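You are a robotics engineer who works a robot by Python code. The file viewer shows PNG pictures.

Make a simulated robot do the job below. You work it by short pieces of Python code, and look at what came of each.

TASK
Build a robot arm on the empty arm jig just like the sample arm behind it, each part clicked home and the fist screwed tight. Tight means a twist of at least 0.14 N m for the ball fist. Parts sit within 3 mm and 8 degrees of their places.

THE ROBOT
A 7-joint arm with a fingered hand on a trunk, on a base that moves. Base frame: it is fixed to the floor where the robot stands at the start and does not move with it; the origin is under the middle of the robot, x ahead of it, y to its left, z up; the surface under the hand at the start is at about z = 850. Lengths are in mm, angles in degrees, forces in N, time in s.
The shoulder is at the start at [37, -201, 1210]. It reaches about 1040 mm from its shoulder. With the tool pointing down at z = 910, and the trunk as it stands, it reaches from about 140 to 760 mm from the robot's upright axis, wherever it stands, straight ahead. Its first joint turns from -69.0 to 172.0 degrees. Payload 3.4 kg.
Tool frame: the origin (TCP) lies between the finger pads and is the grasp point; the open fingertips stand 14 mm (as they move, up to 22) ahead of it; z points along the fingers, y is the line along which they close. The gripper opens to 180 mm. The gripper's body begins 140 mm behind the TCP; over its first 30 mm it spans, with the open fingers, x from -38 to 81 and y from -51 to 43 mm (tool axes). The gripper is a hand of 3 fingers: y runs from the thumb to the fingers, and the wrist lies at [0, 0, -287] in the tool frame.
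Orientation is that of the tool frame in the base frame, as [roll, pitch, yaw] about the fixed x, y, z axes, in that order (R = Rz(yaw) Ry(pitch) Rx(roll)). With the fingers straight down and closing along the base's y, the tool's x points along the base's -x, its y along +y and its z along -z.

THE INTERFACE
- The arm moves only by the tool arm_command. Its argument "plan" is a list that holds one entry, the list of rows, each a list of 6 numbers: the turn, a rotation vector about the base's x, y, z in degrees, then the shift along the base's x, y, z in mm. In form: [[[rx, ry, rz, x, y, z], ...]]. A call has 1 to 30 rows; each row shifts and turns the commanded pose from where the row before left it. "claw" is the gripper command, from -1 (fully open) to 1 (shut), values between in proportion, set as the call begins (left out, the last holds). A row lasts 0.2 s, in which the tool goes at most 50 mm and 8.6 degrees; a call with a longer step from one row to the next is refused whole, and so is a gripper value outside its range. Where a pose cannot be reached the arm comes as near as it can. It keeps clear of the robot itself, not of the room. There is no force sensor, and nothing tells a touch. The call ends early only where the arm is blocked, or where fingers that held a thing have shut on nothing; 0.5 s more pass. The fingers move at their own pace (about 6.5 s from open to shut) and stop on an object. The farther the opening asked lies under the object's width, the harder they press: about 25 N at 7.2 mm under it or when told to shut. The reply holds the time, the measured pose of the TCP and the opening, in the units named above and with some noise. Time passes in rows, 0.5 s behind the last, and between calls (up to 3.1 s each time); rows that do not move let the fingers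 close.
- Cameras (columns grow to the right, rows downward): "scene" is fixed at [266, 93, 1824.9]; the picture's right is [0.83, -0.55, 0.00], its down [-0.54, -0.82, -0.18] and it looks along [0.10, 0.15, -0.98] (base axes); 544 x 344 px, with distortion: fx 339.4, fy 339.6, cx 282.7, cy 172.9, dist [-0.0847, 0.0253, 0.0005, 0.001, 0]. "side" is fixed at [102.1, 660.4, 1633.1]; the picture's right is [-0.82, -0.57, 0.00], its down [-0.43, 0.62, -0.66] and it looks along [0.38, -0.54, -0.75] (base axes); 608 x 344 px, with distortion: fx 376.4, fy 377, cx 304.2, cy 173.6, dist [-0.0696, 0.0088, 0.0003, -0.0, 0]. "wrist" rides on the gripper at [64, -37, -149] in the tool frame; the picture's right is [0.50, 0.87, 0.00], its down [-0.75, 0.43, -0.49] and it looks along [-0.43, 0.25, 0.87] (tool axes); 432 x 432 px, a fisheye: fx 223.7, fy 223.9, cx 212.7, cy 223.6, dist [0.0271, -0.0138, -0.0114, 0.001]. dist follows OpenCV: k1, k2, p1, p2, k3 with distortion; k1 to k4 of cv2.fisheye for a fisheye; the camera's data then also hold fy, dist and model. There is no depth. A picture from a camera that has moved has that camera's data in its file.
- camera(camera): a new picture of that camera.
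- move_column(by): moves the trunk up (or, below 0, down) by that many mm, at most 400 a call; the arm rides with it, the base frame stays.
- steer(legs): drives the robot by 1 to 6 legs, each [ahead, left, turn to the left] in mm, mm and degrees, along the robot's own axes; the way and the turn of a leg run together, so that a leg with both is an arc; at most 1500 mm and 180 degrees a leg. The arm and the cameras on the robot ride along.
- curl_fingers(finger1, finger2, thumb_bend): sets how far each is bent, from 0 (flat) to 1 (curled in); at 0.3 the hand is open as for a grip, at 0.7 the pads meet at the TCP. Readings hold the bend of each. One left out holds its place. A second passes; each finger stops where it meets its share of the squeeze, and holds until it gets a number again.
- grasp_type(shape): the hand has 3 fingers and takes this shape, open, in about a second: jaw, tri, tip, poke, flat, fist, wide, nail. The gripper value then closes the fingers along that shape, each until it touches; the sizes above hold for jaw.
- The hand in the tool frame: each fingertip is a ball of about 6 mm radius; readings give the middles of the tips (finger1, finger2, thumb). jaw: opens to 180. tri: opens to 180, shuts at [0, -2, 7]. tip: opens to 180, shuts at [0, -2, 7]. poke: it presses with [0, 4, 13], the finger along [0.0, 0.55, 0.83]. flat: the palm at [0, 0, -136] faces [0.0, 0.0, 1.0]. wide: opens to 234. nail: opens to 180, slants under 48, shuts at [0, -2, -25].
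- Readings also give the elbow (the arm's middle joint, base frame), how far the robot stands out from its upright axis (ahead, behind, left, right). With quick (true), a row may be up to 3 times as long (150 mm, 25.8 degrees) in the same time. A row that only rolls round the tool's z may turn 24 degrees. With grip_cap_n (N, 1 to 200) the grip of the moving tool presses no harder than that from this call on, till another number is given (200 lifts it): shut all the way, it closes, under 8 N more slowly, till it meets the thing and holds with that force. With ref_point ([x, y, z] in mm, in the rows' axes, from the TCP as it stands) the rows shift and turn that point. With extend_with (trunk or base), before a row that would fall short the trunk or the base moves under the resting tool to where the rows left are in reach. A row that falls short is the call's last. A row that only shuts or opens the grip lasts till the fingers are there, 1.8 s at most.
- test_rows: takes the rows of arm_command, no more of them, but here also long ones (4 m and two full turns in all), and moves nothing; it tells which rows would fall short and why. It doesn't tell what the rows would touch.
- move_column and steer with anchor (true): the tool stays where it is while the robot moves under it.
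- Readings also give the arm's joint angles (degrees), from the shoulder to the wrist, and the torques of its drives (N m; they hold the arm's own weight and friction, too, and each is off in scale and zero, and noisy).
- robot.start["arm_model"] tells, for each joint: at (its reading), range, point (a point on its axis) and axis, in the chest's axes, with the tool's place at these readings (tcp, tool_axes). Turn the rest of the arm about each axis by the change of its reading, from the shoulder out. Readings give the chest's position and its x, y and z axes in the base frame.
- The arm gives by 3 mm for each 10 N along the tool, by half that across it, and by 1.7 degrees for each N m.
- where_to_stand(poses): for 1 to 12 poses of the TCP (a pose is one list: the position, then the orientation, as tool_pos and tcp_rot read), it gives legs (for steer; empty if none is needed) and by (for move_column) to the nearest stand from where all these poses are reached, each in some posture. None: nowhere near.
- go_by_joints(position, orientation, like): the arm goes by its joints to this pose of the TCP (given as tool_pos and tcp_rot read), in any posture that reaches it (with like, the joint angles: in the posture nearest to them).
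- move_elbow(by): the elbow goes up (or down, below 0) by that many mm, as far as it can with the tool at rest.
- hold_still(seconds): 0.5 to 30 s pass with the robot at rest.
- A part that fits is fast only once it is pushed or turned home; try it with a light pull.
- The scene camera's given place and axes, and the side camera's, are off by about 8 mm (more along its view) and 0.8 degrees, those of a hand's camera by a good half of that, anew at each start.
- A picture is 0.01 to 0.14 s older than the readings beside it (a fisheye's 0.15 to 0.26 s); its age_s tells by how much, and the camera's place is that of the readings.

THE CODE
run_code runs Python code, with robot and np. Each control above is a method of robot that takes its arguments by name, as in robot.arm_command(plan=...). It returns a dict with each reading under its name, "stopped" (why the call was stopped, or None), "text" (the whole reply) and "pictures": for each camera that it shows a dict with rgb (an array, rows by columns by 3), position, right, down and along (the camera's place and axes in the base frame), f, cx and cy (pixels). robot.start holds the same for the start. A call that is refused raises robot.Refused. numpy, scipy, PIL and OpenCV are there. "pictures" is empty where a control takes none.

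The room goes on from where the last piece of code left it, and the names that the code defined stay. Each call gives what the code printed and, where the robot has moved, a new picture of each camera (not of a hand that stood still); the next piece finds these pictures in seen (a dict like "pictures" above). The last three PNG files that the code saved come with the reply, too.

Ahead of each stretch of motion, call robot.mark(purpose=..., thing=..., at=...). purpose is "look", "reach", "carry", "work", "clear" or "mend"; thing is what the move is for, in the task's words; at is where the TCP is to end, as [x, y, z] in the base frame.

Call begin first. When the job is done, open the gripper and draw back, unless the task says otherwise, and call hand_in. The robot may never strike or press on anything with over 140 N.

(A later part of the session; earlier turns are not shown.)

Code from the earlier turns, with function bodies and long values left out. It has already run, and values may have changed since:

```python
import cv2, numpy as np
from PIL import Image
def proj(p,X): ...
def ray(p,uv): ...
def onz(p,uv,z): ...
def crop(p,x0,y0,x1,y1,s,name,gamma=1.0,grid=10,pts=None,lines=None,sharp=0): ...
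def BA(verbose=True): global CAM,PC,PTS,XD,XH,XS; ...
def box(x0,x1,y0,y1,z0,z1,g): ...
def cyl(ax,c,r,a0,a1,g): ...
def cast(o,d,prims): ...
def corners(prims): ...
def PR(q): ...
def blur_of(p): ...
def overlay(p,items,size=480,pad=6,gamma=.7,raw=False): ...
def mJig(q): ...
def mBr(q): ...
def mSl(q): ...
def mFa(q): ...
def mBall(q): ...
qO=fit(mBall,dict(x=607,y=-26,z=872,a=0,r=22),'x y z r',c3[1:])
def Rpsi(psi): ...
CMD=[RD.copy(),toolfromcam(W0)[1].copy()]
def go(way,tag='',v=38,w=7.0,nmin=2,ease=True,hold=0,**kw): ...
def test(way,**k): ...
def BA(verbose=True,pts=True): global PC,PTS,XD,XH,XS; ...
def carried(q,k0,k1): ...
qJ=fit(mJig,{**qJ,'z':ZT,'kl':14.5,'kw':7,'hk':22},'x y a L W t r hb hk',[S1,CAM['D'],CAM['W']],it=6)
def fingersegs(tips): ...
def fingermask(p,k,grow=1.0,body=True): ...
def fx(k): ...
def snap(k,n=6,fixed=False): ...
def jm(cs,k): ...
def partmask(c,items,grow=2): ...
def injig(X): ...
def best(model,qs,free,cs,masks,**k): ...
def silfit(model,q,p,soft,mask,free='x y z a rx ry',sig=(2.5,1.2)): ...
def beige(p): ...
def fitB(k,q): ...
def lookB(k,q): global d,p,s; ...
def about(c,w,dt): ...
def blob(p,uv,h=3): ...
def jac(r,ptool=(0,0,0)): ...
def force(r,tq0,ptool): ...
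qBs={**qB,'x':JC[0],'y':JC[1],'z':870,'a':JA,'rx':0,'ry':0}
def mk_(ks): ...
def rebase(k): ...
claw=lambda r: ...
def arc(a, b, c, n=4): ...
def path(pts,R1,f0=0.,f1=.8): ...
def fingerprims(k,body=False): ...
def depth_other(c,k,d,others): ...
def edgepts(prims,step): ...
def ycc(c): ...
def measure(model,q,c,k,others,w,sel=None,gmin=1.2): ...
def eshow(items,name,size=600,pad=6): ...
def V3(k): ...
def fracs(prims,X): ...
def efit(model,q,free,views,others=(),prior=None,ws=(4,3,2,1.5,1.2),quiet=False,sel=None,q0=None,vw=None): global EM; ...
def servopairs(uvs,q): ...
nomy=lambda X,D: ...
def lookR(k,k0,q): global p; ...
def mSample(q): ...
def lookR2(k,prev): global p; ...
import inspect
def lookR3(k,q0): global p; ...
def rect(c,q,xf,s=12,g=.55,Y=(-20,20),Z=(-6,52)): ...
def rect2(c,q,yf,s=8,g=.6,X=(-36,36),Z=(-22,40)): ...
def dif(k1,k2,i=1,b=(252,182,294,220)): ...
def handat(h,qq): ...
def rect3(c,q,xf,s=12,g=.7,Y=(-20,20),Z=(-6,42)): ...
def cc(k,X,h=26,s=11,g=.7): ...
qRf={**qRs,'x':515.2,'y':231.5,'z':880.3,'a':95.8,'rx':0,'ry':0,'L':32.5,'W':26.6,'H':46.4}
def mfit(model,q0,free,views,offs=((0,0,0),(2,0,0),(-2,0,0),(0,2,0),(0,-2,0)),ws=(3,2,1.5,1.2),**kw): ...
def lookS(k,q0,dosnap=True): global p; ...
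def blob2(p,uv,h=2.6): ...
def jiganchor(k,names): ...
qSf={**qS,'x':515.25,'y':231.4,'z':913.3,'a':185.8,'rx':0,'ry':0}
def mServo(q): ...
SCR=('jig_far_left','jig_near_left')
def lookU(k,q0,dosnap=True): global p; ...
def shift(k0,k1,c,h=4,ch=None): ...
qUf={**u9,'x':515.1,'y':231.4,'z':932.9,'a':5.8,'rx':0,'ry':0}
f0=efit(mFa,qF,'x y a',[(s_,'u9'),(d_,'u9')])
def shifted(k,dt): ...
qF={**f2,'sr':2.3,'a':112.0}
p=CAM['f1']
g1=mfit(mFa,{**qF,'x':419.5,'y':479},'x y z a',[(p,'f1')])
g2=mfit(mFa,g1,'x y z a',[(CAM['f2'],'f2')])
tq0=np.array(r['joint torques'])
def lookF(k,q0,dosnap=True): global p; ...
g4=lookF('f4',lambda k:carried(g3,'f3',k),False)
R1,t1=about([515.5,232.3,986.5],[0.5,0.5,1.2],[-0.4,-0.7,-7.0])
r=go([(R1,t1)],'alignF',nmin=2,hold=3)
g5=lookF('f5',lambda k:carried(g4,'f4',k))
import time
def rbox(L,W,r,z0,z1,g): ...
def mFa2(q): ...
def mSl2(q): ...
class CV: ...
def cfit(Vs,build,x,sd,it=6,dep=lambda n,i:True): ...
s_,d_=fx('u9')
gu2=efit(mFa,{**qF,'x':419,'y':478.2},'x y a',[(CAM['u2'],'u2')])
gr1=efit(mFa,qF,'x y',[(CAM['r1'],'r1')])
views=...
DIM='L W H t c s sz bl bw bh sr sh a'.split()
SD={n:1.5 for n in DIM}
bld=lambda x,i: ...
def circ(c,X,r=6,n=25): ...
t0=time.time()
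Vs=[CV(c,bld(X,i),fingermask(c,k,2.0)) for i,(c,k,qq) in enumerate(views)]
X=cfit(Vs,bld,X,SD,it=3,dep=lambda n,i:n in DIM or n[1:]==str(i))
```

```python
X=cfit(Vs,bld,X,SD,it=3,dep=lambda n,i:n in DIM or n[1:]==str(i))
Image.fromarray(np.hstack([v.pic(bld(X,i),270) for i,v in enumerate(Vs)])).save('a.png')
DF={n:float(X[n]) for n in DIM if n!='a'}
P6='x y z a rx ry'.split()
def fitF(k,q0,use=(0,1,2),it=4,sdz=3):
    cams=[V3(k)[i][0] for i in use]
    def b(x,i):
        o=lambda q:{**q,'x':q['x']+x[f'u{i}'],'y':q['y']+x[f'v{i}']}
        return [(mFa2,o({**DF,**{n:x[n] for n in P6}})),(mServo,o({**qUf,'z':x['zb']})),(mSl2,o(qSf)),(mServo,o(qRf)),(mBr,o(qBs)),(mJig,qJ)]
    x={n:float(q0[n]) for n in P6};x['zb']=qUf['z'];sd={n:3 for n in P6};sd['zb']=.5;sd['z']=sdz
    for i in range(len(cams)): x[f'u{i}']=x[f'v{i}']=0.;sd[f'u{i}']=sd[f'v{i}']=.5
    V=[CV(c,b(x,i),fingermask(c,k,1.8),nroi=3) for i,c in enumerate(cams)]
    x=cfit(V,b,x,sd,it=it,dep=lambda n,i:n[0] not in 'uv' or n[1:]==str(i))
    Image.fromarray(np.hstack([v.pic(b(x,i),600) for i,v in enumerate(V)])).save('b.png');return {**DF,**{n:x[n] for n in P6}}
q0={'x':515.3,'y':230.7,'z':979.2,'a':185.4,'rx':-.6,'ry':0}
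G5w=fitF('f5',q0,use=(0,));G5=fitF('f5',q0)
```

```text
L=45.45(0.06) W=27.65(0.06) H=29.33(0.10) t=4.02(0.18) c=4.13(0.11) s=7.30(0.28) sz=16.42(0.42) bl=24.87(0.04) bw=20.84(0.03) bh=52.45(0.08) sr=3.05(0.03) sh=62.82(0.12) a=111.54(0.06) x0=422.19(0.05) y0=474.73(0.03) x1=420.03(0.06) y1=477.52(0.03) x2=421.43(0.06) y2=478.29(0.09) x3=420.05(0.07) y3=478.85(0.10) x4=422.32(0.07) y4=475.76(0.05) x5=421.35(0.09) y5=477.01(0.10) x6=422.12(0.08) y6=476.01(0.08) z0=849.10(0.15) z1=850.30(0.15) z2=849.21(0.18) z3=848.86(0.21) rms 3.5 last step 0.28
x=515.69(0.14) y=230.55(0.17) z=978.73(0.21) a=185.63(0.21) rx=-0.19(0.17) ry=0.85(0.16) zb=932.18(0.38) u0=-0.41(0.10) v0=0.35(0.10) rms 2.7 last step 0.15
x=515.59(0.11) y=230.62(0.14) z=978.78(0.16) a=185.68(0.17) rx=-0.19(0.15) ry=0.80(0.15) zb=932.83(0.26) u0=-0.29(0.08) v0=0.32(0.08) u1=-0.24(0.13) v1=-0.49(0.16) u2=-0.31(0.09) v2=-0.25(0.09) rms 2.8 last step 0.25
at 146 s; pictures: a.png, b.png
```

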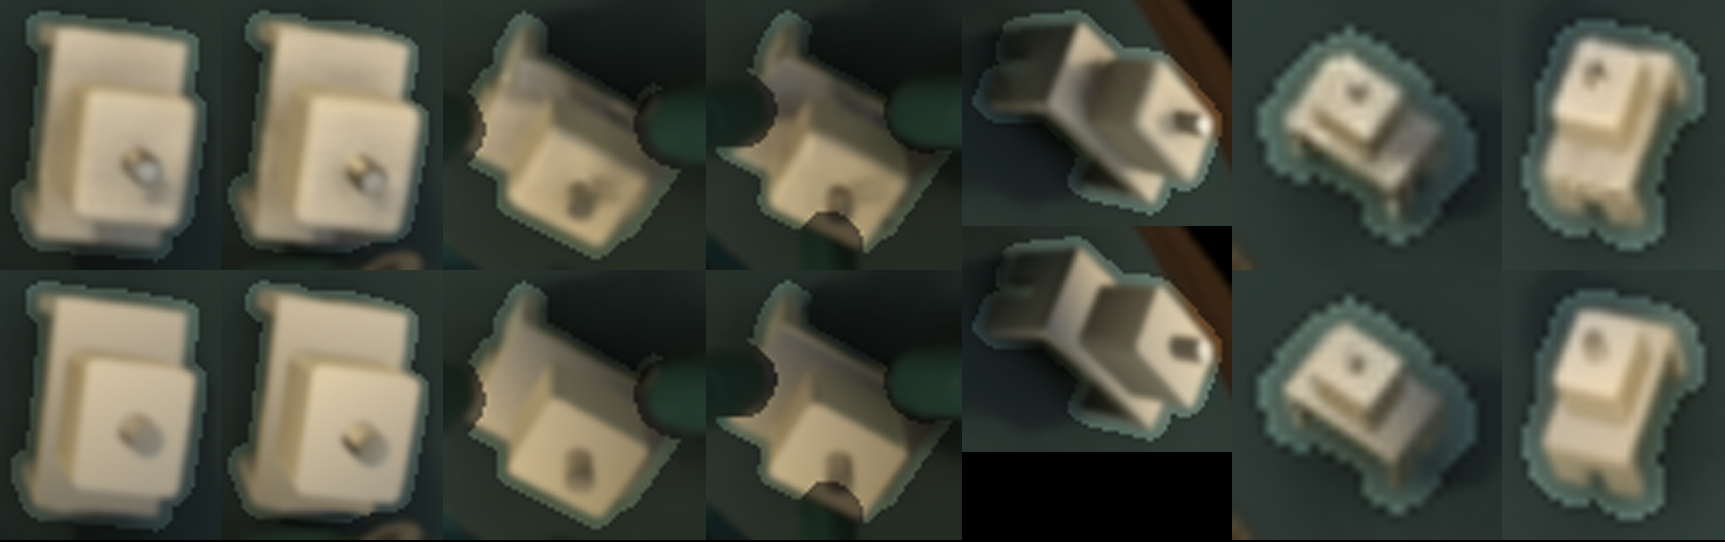

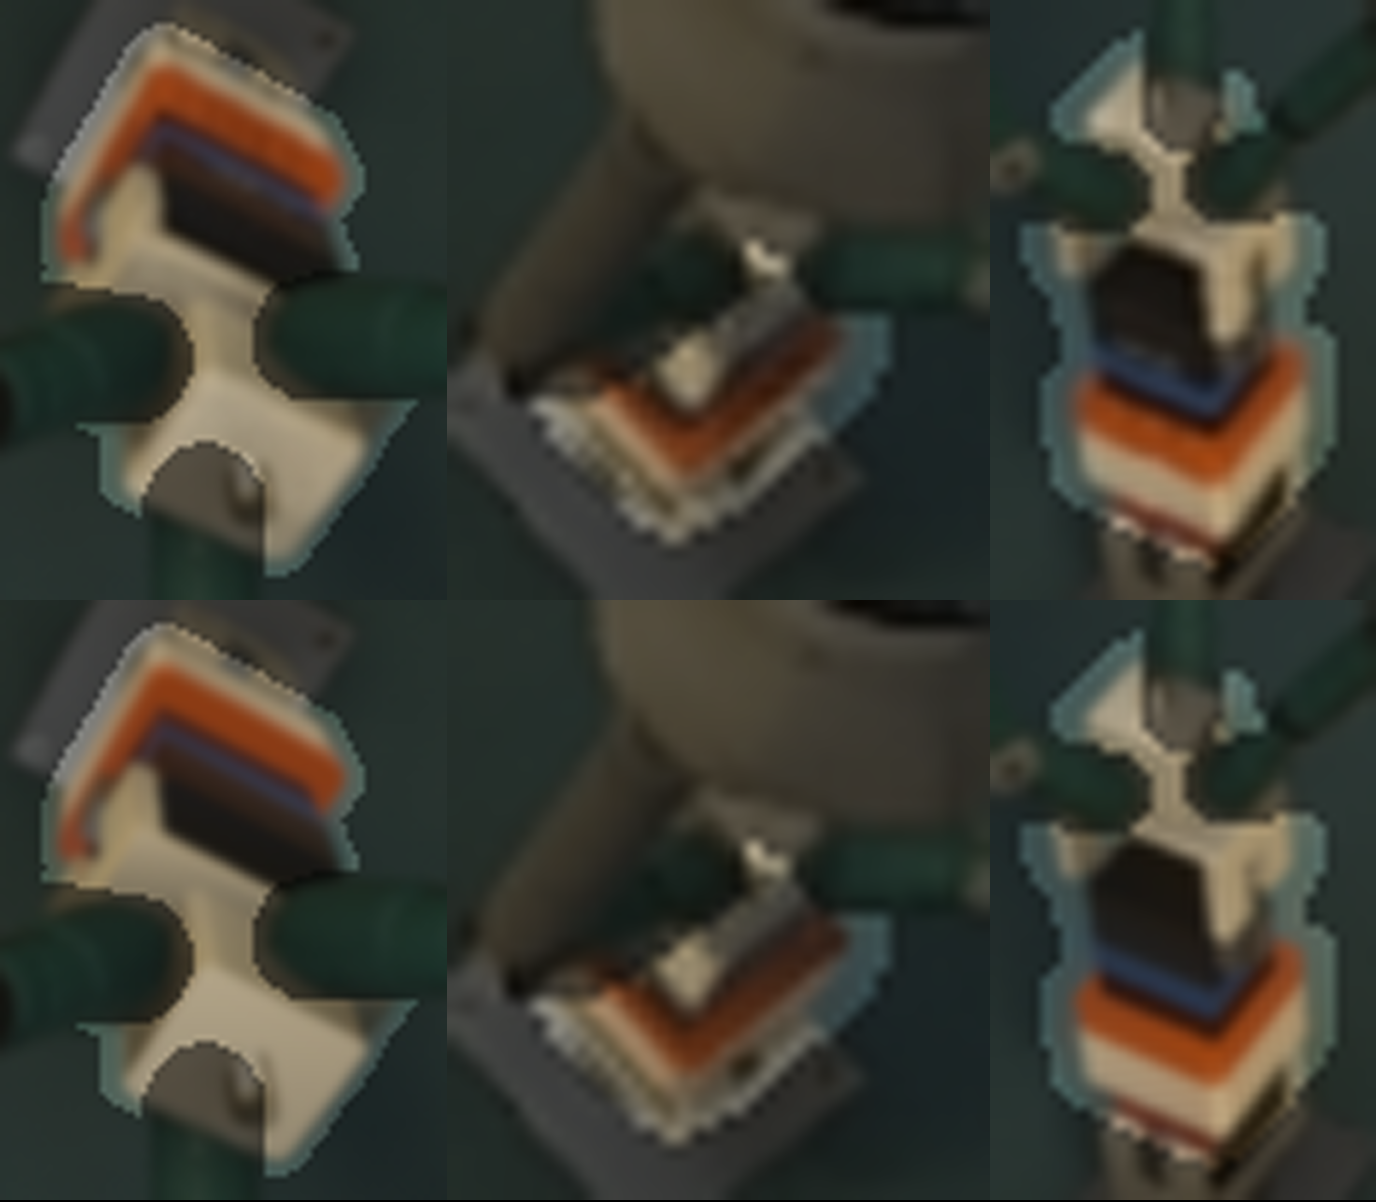

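```python
qUf['z']=932.7
R1,t1=about([515.6,230.6,978.8],[0.15,-0.5,0.1],[-0.4,0.8,-0.6])
r=go([(R1,t1)],'alignF',nmin=1,hold=3)
force(r,tq0,[0,3,43])
def lookF2(k,q0,**kw):
    snap(k,fixed=True);jiganchor(k,SCR);return fitF(k,q0(k),**kw)
G6=lookF2('f6',lambda k:{**carried(G5,'f5',k),'a':185.8})
```

```text
alignF t 146.4 stop None pos [ 508.1  230.8 1021.5] d [-1.5  0.7  0.9] drot [ 0.24  0.2  -0.09]
   gap 19.7 bend [0.66, 0.65, 0.67] tips [[14.7, 8.8, 7.4], [-14.8, 9.0, 6.9], [-0.4, -11.0, 6.9]] 
   j [102.3, 32.2, -86.2, 96.7, -83.6, 95.5, -121.5] tq [19.79, 1.32, 9.61, 0.46, 0.64, 0.04, 0.28]
   F by hand [ 0.2  0.3 -0.4]
f6 tool [ 508.38  230.62 1021.38] cam d [-0.93  0.37  0.69] [ 0.19  0.26 -0.04]
anchor [ 1.21 -0.24  0.39 -0.01 -0.06 -0.02] res [ 0.08  0.14 -0.   -0.05] tool [ 509.58  230.38 1021.76] vs cmd [-0.    0.31  1.2 ]
x=515.29(0.11) y=231.31(0.12) z=976.90(0.16) a=186.56(0.17) rx=0.39(0.15) ry=0.18(0.14) zb=932.71(0.27) u0=-0.32(0.09) v0=0.04(0.08) u1=-0.26(0.13) v1=0.01(0.19) u2=-0.22(0.09) v2=-0.15(0.09) rms 2.9 last step 0.27
at 146 s; pictures: scene, wrist, side, b.png
```

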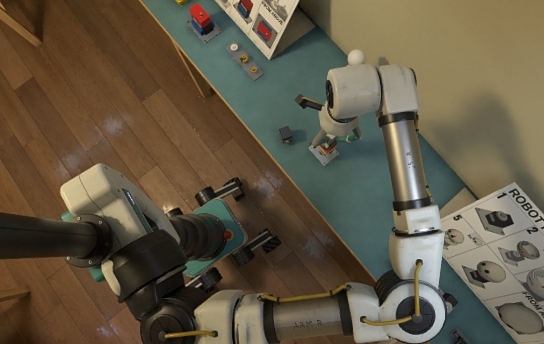

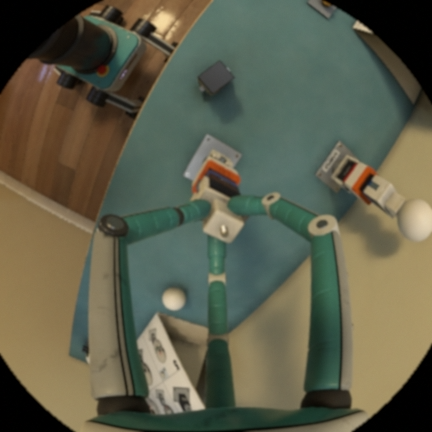

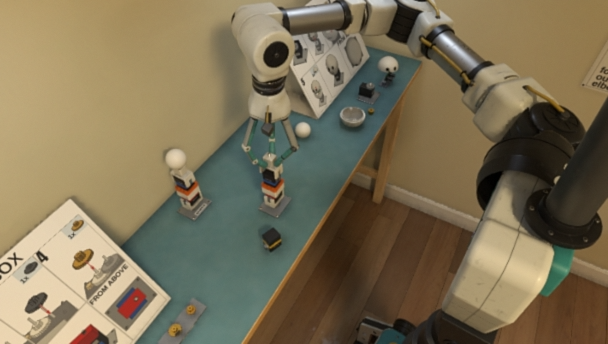

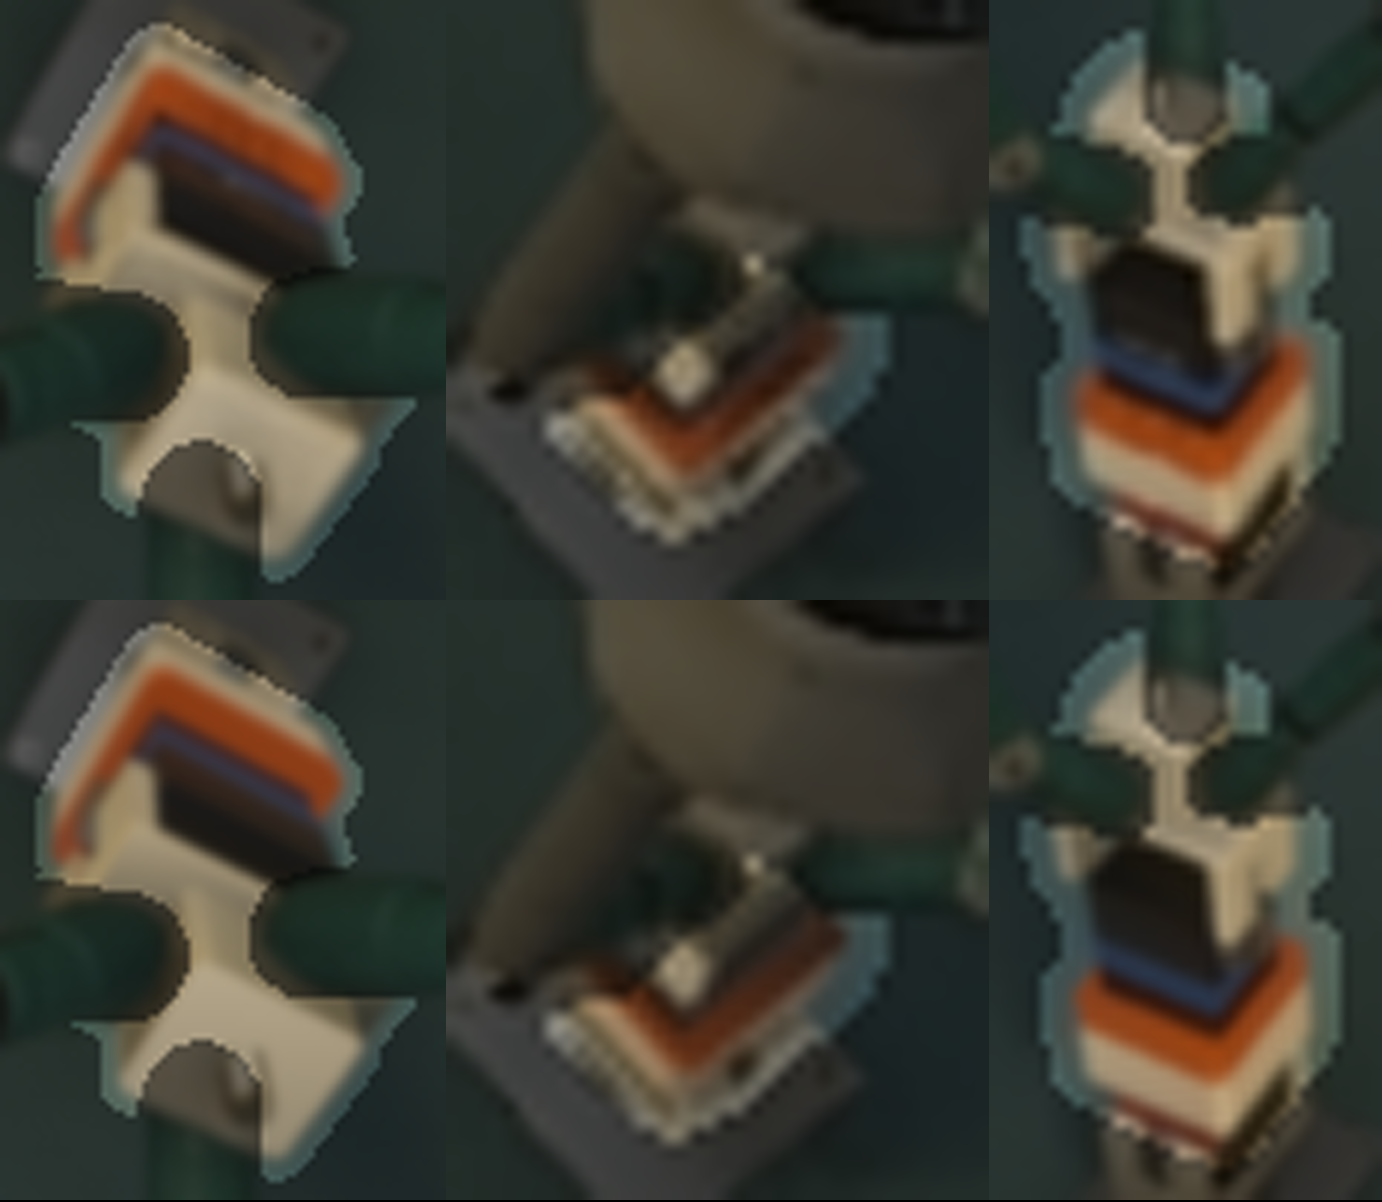

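```python
R1,t1=about([515.3,231.3,977],[0,0,-0.35],[-0.1,0.05,-1.3])
r=go([(R1,t1),(R1,t1+[0,0,-4.2])],'insF',v=1.5,hold=3,ease=False)
force(r,tq0,[0,3,43])
G7=lookF2('f7',lambda k:{**carried(G6,'f6',k),'a':185.8})
```

```text
insF t 147.9 stop None pos [ 509.3  229.3 1014.7] d [-0.2 -0.9 -0.4] drot [ 0.07 -0.02 -0.14]
   gap 19.7 bend [0.66, 0.65, 0.67] tips [[14.7, 8.8, 7.4], [-14.1, 9.5, 6.6], [-0.4, -11.0, 6.9]] 
   j [102.0, 32.2, -86.5, 97.3, -84.3, 95.1, -120.6] tq [19.88, 2.35, 9.68, 0.98, 0.57, 0.2, 0.29]
   F by hand [ 0.1 -0.4 -0.1]
f7 tool [ 508.84  230.08 1015.53] cam d [-1.09  0.7   1.3 ] [ 0.06 -0.06 -0.09]
anchor [ 0.74  0.13  0.34  0.01 -0.04 -0.01] res [ 0.14  0.08 -0.07 -0.04] tool [ 509.58  230.21 1015.87] vs cmd [0.1  0.04 0.81]
x=515.21(0.12) y=231.05(0.14) z=971.52(0.17) a=186.00(0.18) rx=0.18(0.15) ry=-0.54(0.14) zb=932.68(0.23) u0=-0.09(0.09) v0=0.07(0.08) u1=-0.14(0.13) v1=0.30(0.18) u2=-0.19(0.09) v2=-0.23(0.09) rms 2.9 last step 0.12
at 148 s; pictures: scene, wrist, side, b.png
```

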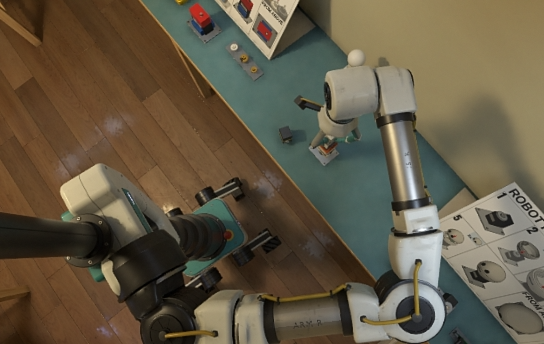

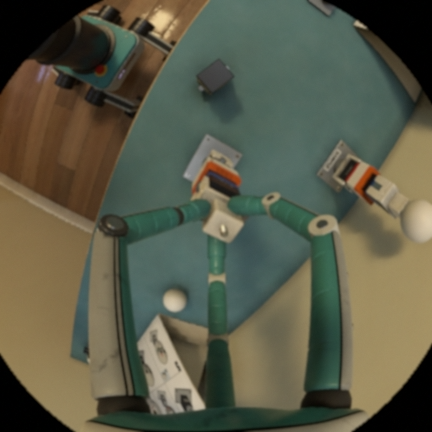

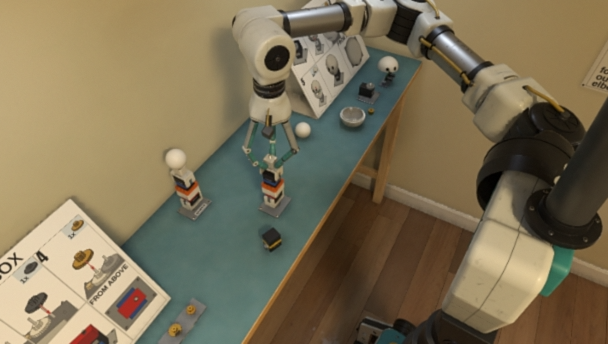

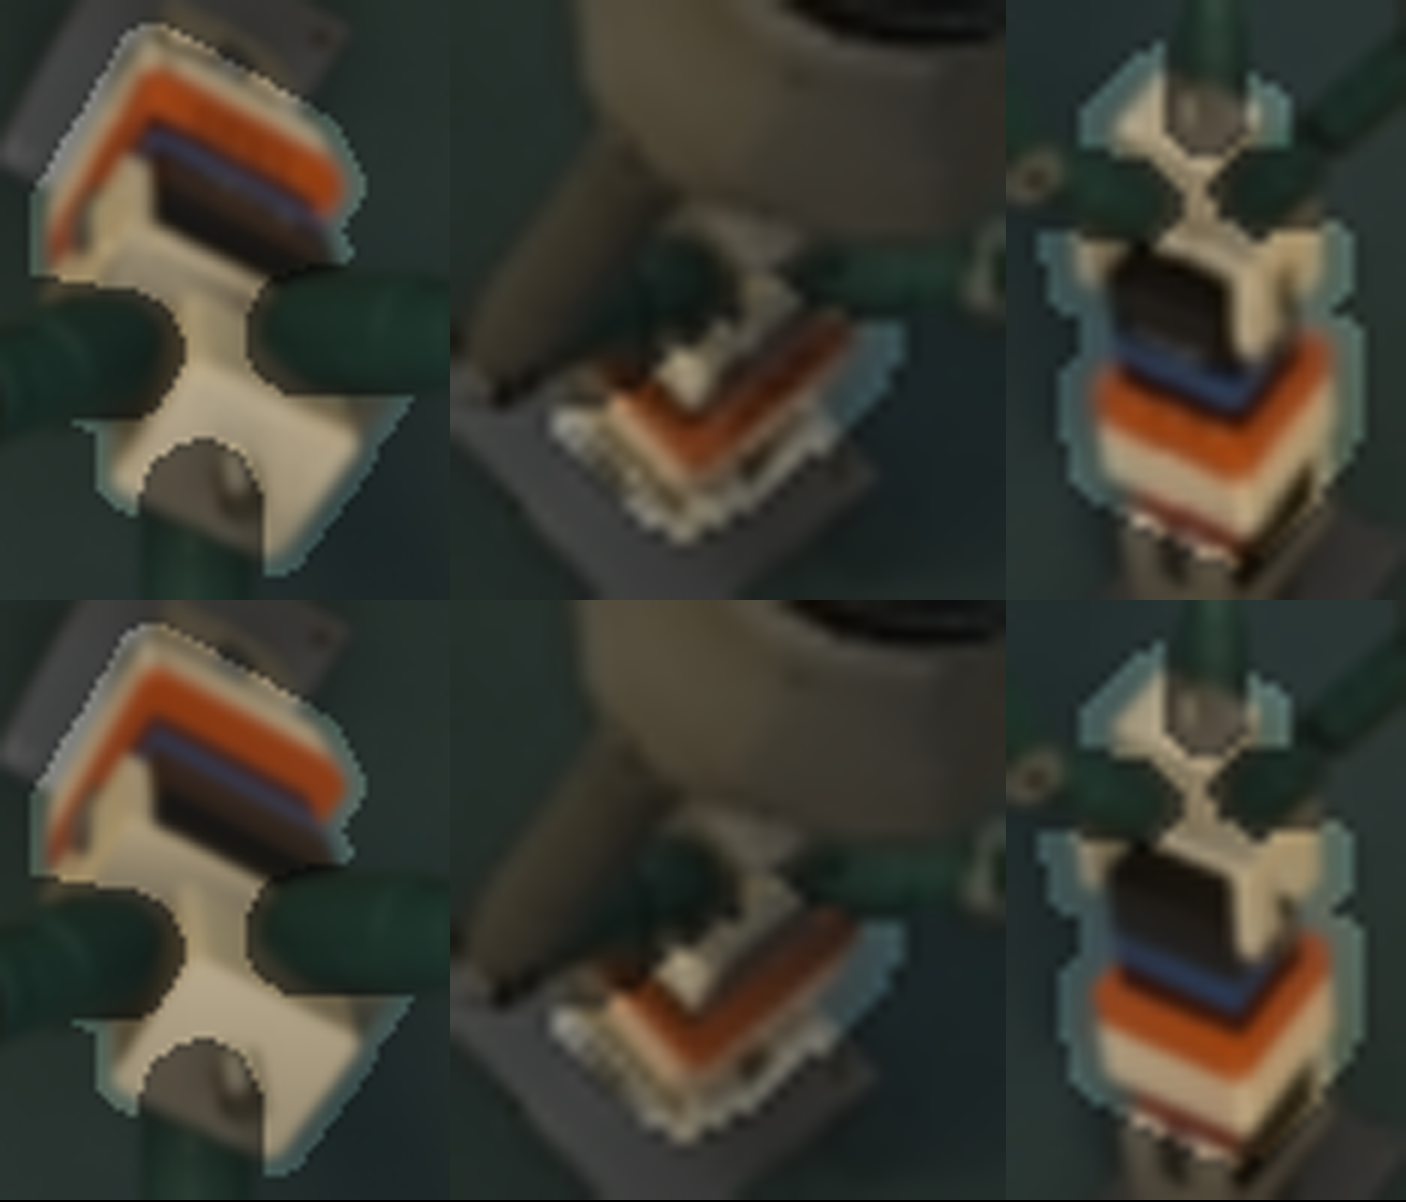

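```python
robot.mark(purpose='work',thing='forearm bracket (press it home)',at=[CMD[1][0],CMD[1][1],1000])
r=go([(CMD[0],CMD[1]+[0.1,0.2,-7])],'insF',v=3.5,ease=False)
f=force(r,tq0,[0,3,43])
if f[2]>-5:
    r=go([(CMD[0],CMD[1]+[0,0,-16.5])],'pressF',v=4.2,hold=2,ease=False);force(r,tq0,[0,3,43])
G8=lookF2('f8',lambda k:{**G7,'z':PC[k][1][2]-42.8,'a':185.8,'ry':0})
```

```text
insF t 149.0 stop None pos [ 509.4  230.1 1009.3] d [-0.2 -0.3  1.2] drot [-0.03 -0.03 -0.14]
   gap 18.6 bend [0.66, 0.65, 0.67] tips [[14.7, 8.8, 7.4], [-14.1, 9.5, 6.6], [-0.4, -11.0, 6.9]] 
   j [101.5, 32.2, -86.8, 97.3, -84.8, 94.7, -120.6] tq [19.74, 2.29, 9.54, 0.94, 0.34, -0.03, 0.23]
   F by hand [ 0.9  0.1 -0.9]
pressF t 150.5 stop None pos [ 508.7  230.9 1000.1] d [-0.9  0.5  8.5] drot [ 0.1  -0.32 -0.15]
   gap 20.9 bend [0.66, 0.66, 0.67] tips [[14.7, 8.8, 7.4], [-15.3, 8.5, 6.6], [0.5, -9.9, 4.4]] 
   j [100.6, 32.2, -87.0, 97.4, -85.6, 93.9, -120.6] tq [12.26, 1.73, 2.56, 1.76, -0.44, -0.13, 0.32]
   F by hand [  1.2   0.9 -18. ]
f8 tool [ 509.04  231.17 1001.27] cam d [-0.19  1.09 10.87] [ 0.1  -0.29 -0.09]
anchor [-0.49  0.1  -0.14  0.    0.02 -0.01] res [-0.07  0.06  0.04 -0.09] tool [ 508.55  231.27 1001.13] vs cmd [-1.03  0.91  9.57]
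x=515.48(0.13) y=231.87(0.16) z=957.90(0.18) a=186.23(0.24) rx=-0.16(0.19) ry=-0.98(0.16) zb=932.24(0.30) u0=-0.63(0.08) v0=0.23(0.09) u1=-0.24(0.15) v1=-0.07(0.17) u2=-0.19(0.10) v2=-0.09(0.10) rms 2.8 last step 0.19
at 151 s; pictures: scene, wrist, side, b.png
```

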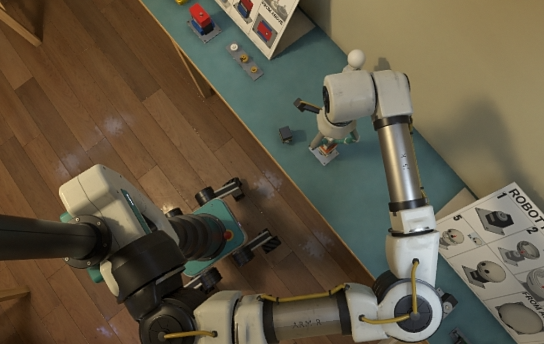

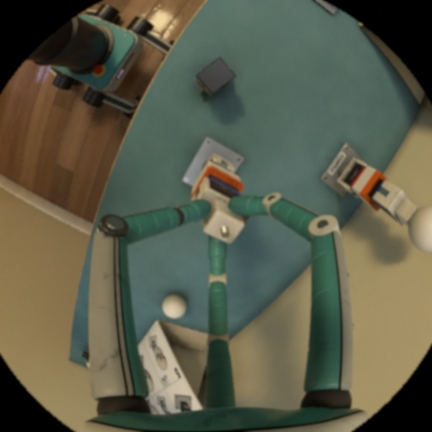

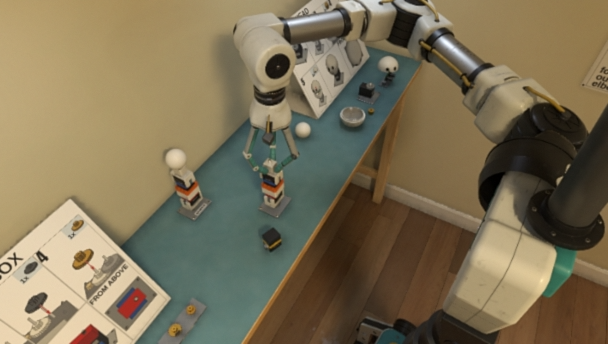

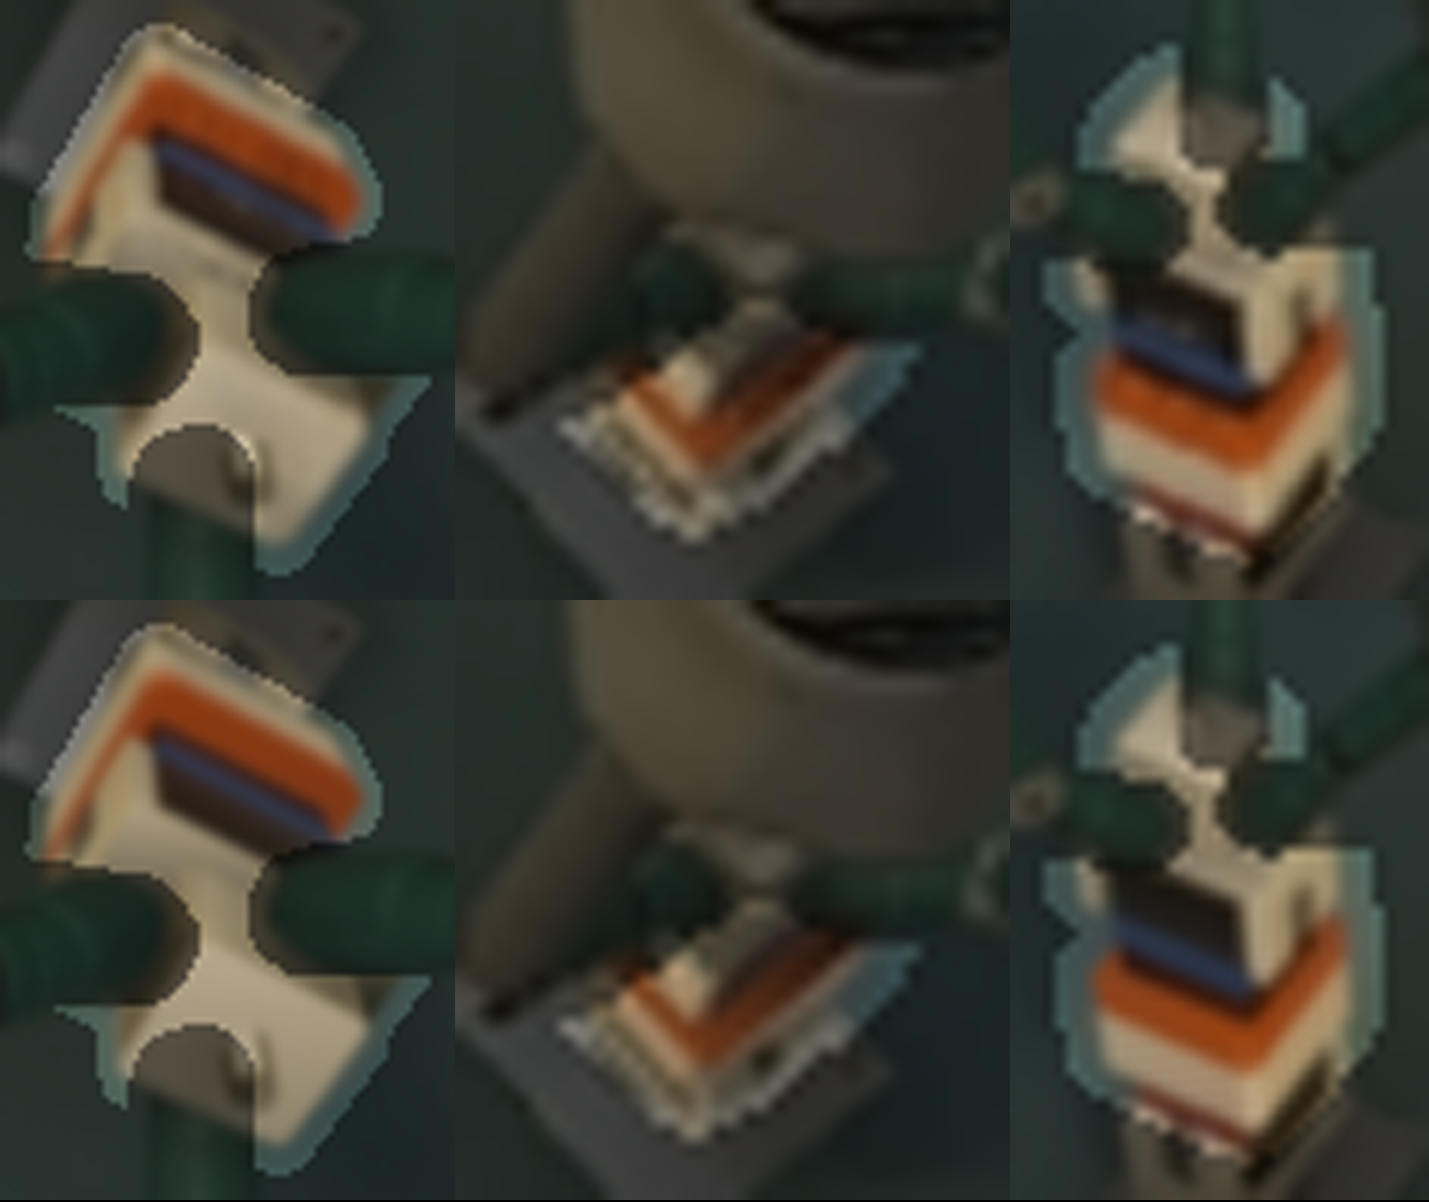

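```python
t1=CMD[1].copy();t1[2]=1004.7
robot.mark(purpose='work',thing='forearm bracket (light pull to check the click)',at=list(t1))
r=go([(CMD[0],t1)],'pullF',v=7,hold=2)
force(r,tq0,[0,3,43])
G9=lookF2('f9',lambda k:{**G8,'z':PC[k][1][2]-44.3,'a':185.8,'ry':0})
Image.fromarray(dif('f9','f8',b=(248,148,298,204))).save('a.png')
```

```text
pullF t 151.8 stop None pos [ 509.5  230.7 1002.3] d [-0.1  0.3 -2.4] drot [ 0.08 -0.12 -0.14]
   gap 20.1 bend [0.66, 0.65, 0.67] tips [[13.4, 7.3, 7.2], [-15.2, 8.3, 6.3], [0.5, -9.9, 4.4]] 
   j [100.9, 32.3, -86.8, 97.7, -85.4, 94.4, -120.3] tq [23.96, 2.71, 12.75, 0.52, 0.96, 0.13, 0.3]
   F by hand [ 0.2 -0.5  8.3]
f9 tool [ 508.84  231.08 1002.63] cam d [-1.4   1.1  -1.75] [-0.14 -0.04 -0.05]
anchor [ 0.77 -0.07  0.25 -0.   -0.03 -0.02] res [ 0.01  0.14  0.03 -0.09] tool [ 509.61  231.01 1002.88] vs cmd [ 0.03  0.65 -1.82]
x=515.32(0.13) y=231.74(0.15) z=958.22(0.18) a=186.28(0.22) rx=-0.13(0.17) ry=-0.32(0.16) zb=932.63(0.30) u0=-0.06(0.08) v0=-0.09(0.08) u1=0.05(0.14) v1=0.35(0.19) u2=-0.23(0.10) v2=-0.38(0.10) rms 2.7 last step 0.24
at 152 s; pictures: scene, wrist, side, b.png, a.png
```

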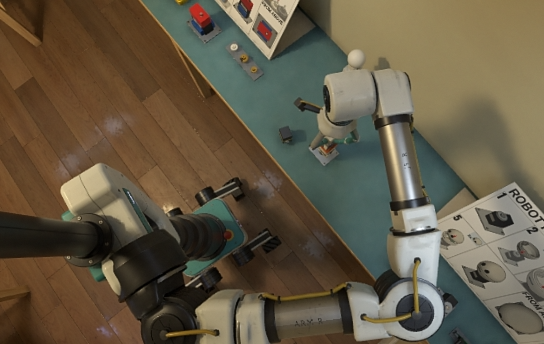

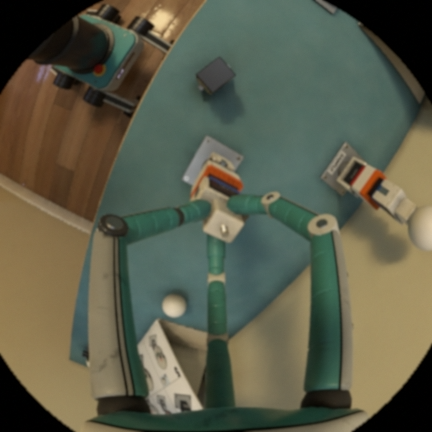

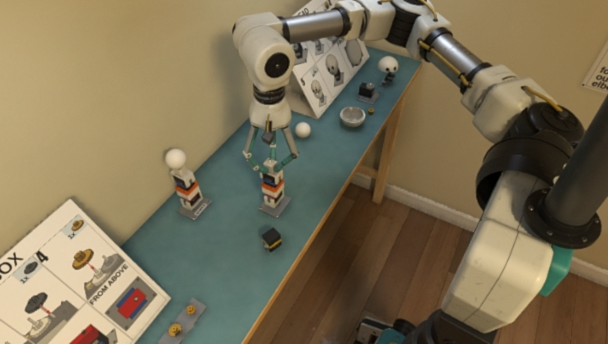

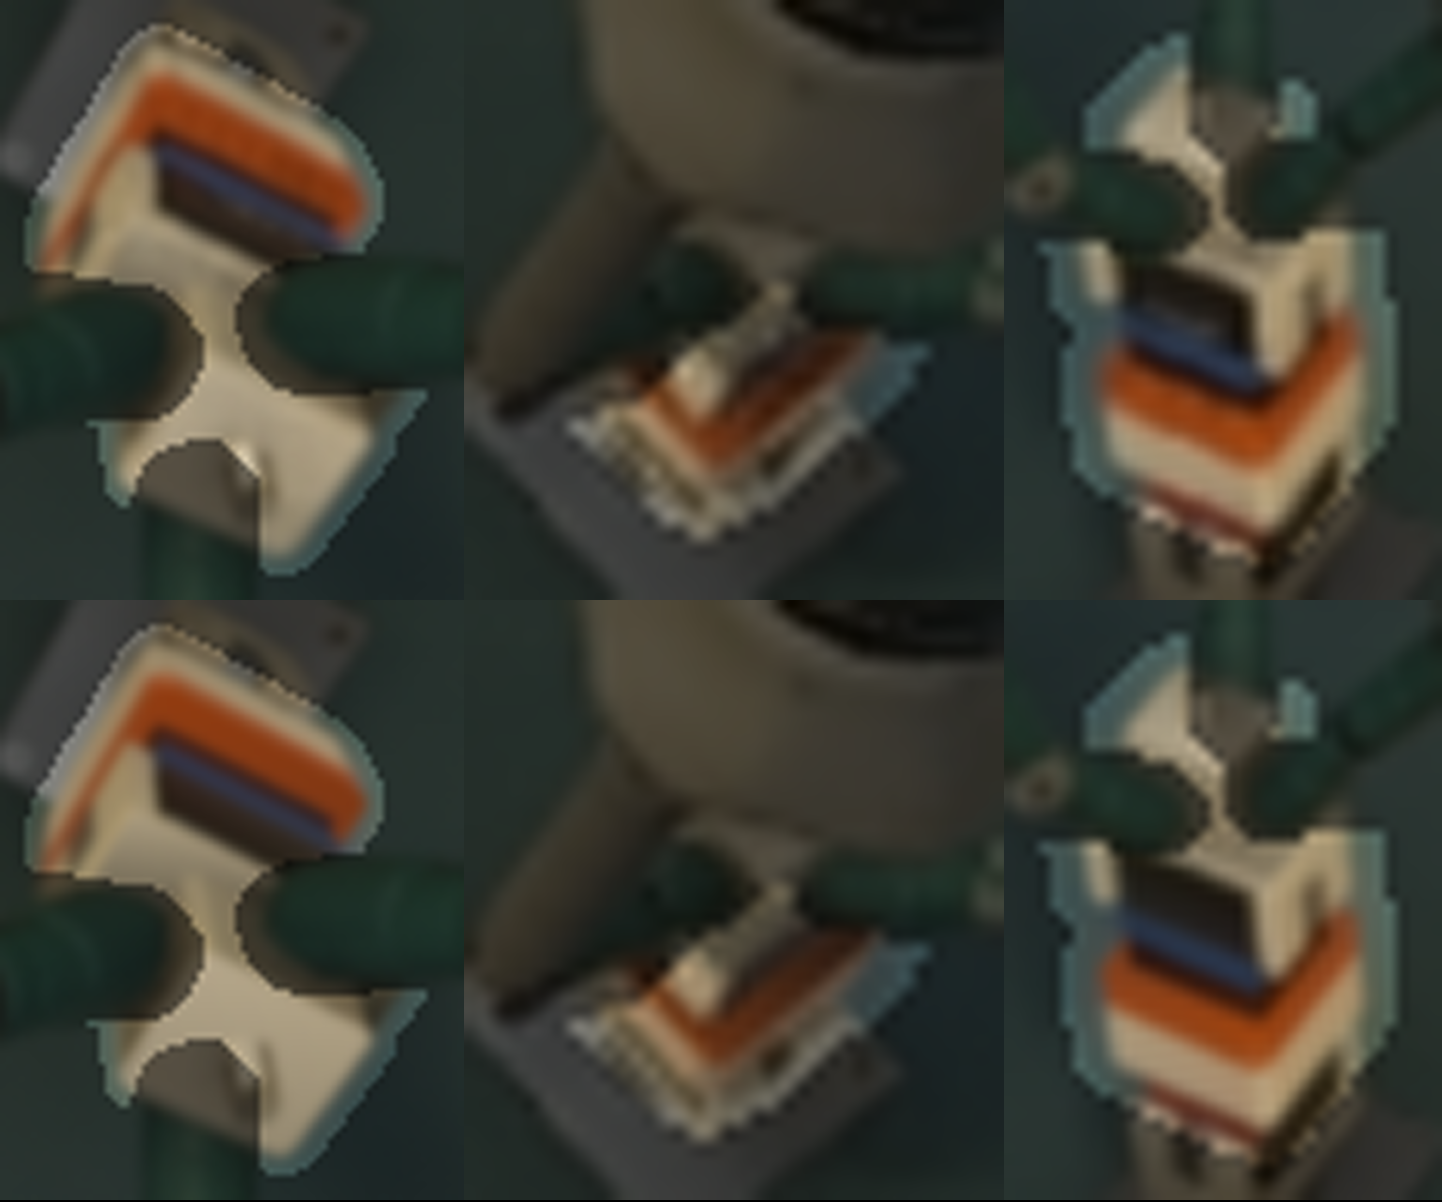

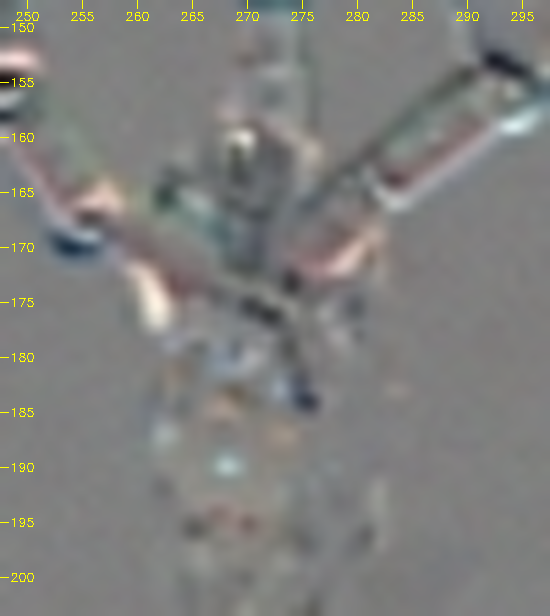

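```python
qFf={**DF,'x':515.2,'y':231.45,'z':958.1,'a':185.8,'rx':0,'ry':0}
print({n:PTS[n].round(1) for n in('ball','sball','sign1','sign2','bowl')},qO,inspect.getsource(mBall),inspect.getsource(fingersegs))
s_,d_=fx('u1')
A=crop(s_,380,140,520,290,5,None,.8,sharp=1);B=crop(d_,270,0,410,150,5,None,.8,sharp=1)
Image.fromarray(np.hstack([A,crop(fx('f9')[1],270,0,410,150,5,None,.8,sharp=1)])).save('a.png')
Xb=[606.5,-26,872]
L=sorted((round(np.linalg.norm(np.array(Xb)-c['position'])),k,proj(c,np.array(Xb))[0].round(0).tolist()) for k,c in CAM.items() if k not in 'SDW');print(L[:12])
Image.fromarray(np.hstack([cc('w3',Xb,36,7,.55),cc('w5',Xb,36,7,.55),cc('s7',Xb,21,12,.55),cc('r24',Xb,21,12,.55)])).save('b.png')
```

```text
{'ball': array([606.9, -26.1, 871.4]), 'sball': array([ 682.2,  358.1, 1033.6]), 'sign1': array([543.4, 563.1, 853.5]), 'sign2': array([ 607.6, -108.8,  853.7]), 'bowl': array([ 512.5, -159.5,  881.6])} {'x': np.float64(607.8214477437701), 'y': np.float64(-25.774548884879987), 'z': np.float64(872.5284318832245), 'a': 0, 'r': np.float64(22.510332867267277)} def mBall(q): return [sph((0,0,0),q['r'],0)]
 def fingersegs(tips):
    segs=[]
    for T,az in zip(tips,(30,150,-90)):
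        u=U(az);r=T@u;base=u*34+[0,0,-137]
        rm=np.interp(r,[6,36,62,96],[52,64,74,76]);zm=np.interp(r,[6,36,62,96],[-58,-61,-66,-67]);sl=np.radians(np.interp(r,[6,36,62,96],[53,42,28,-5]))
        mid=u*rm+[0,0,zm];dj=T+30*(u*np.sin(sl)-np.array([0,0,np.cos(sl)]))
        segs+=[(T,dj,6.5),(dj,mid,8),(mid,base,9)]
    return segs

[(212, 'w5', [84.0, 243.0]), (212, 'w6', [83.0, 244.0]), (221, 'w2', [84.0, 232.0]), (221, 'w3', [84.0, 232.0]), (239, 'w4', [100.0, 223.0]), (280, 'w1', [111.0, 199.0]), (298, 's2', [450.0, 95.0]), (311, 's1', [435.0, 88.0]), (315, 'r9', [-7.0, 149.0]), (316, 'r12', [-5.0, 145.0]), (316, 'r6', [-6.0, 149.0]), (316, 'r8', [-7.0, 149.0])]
at 152 s; pictures: a.png
```

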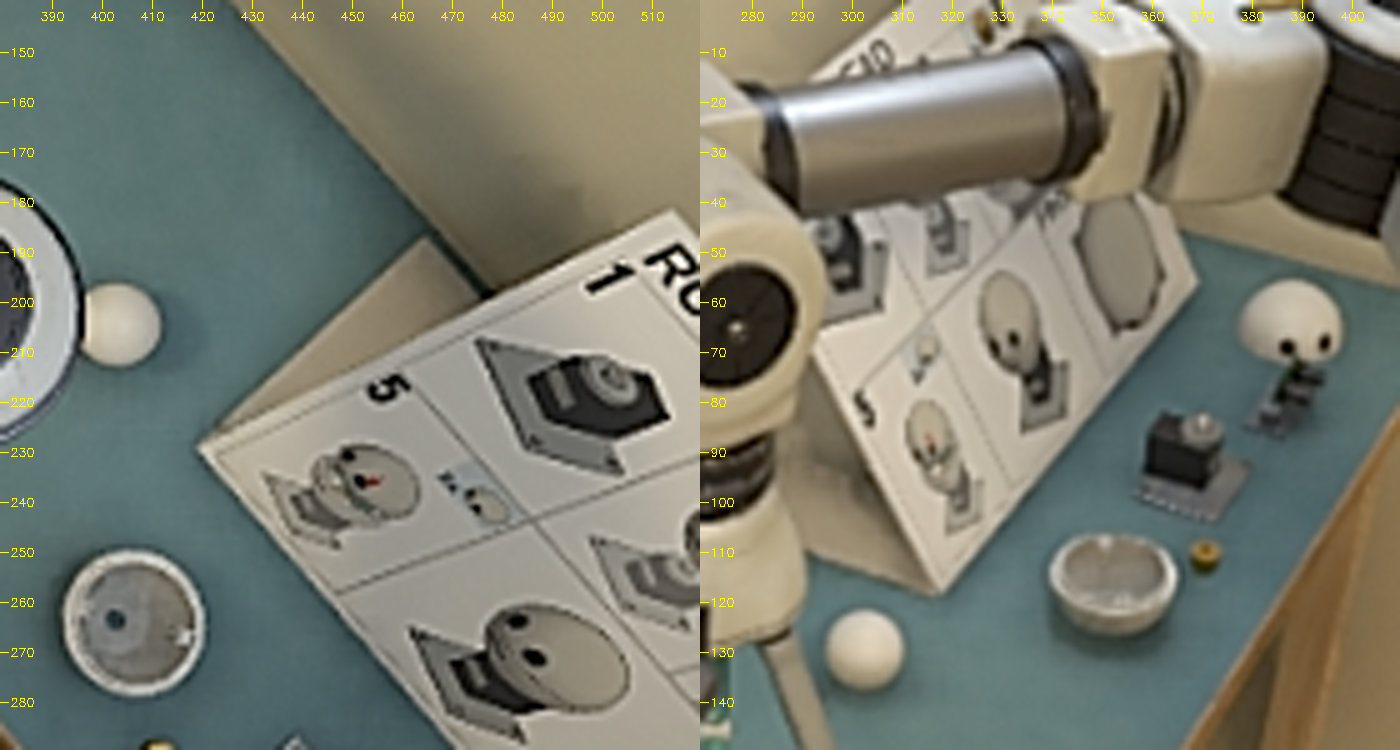

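```python
s_,d_=fx('f1')
Image.fromarray(np.vstack([np.hstack([cc('w3',Xb,36,7,.55),cc('w5',Xb,36,7,.55),cc('s7',Xb,21,12,.55)]),np.hstack([crop(d_,250,10,313,73,8,None,.8,sharp=1),cc('u4',[682,358,1020],42,6,.6),cc('f1',[682,358,1020],42,6,.6)])])).save('ball_views.png')
def tri2(obs):
    A=np.zeros((3,3));b=np.zeros(3)
    for c,uv in obs:
        d=ray(c,np.array([uv],float)).reshape(3);M=np.eye(3)-np.outer(d,d);A+=M;b+=M@np.array(c['position'])
    return np.linalg.solve(A,b)
print(tri2([(s_,(514,181.5)),(d_,(272,34))]),onz(s_,(465,187),850))
for psi in(215,230,245):
    test([(Rpsi(276),[510,230,1050]),(Rpsi(psi),[607,-26,960]),(Rpsi(psi),[607,-26,879])])
```

```text
[ 764.18 -100.22 1102.4 ] [801.7  -93.97 850.  ]
every row is in reach
fingertips at the last pose, as now bent (base frame): [[623.0, -24.0, 873.0], [599.0, -41.0, 874.0], [601.0, -17.0, 875.0]]
every row is in reach
fingertips at the last pose, as now bent (base frame): [[622.0, -20.0, 872.0], [603.0, -42.0, 873.0], [599.0, -19.0, 874.0]]
every row is in reach
fingertips at the last pose, as now bent (base frame): [[620.0, -16.0, 872.0], [607.0, -43.0, 873.0], [597.0, -21.0, 874.0]]
at 152 s; pictures: scene, wrist, side, ball_views.png
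```

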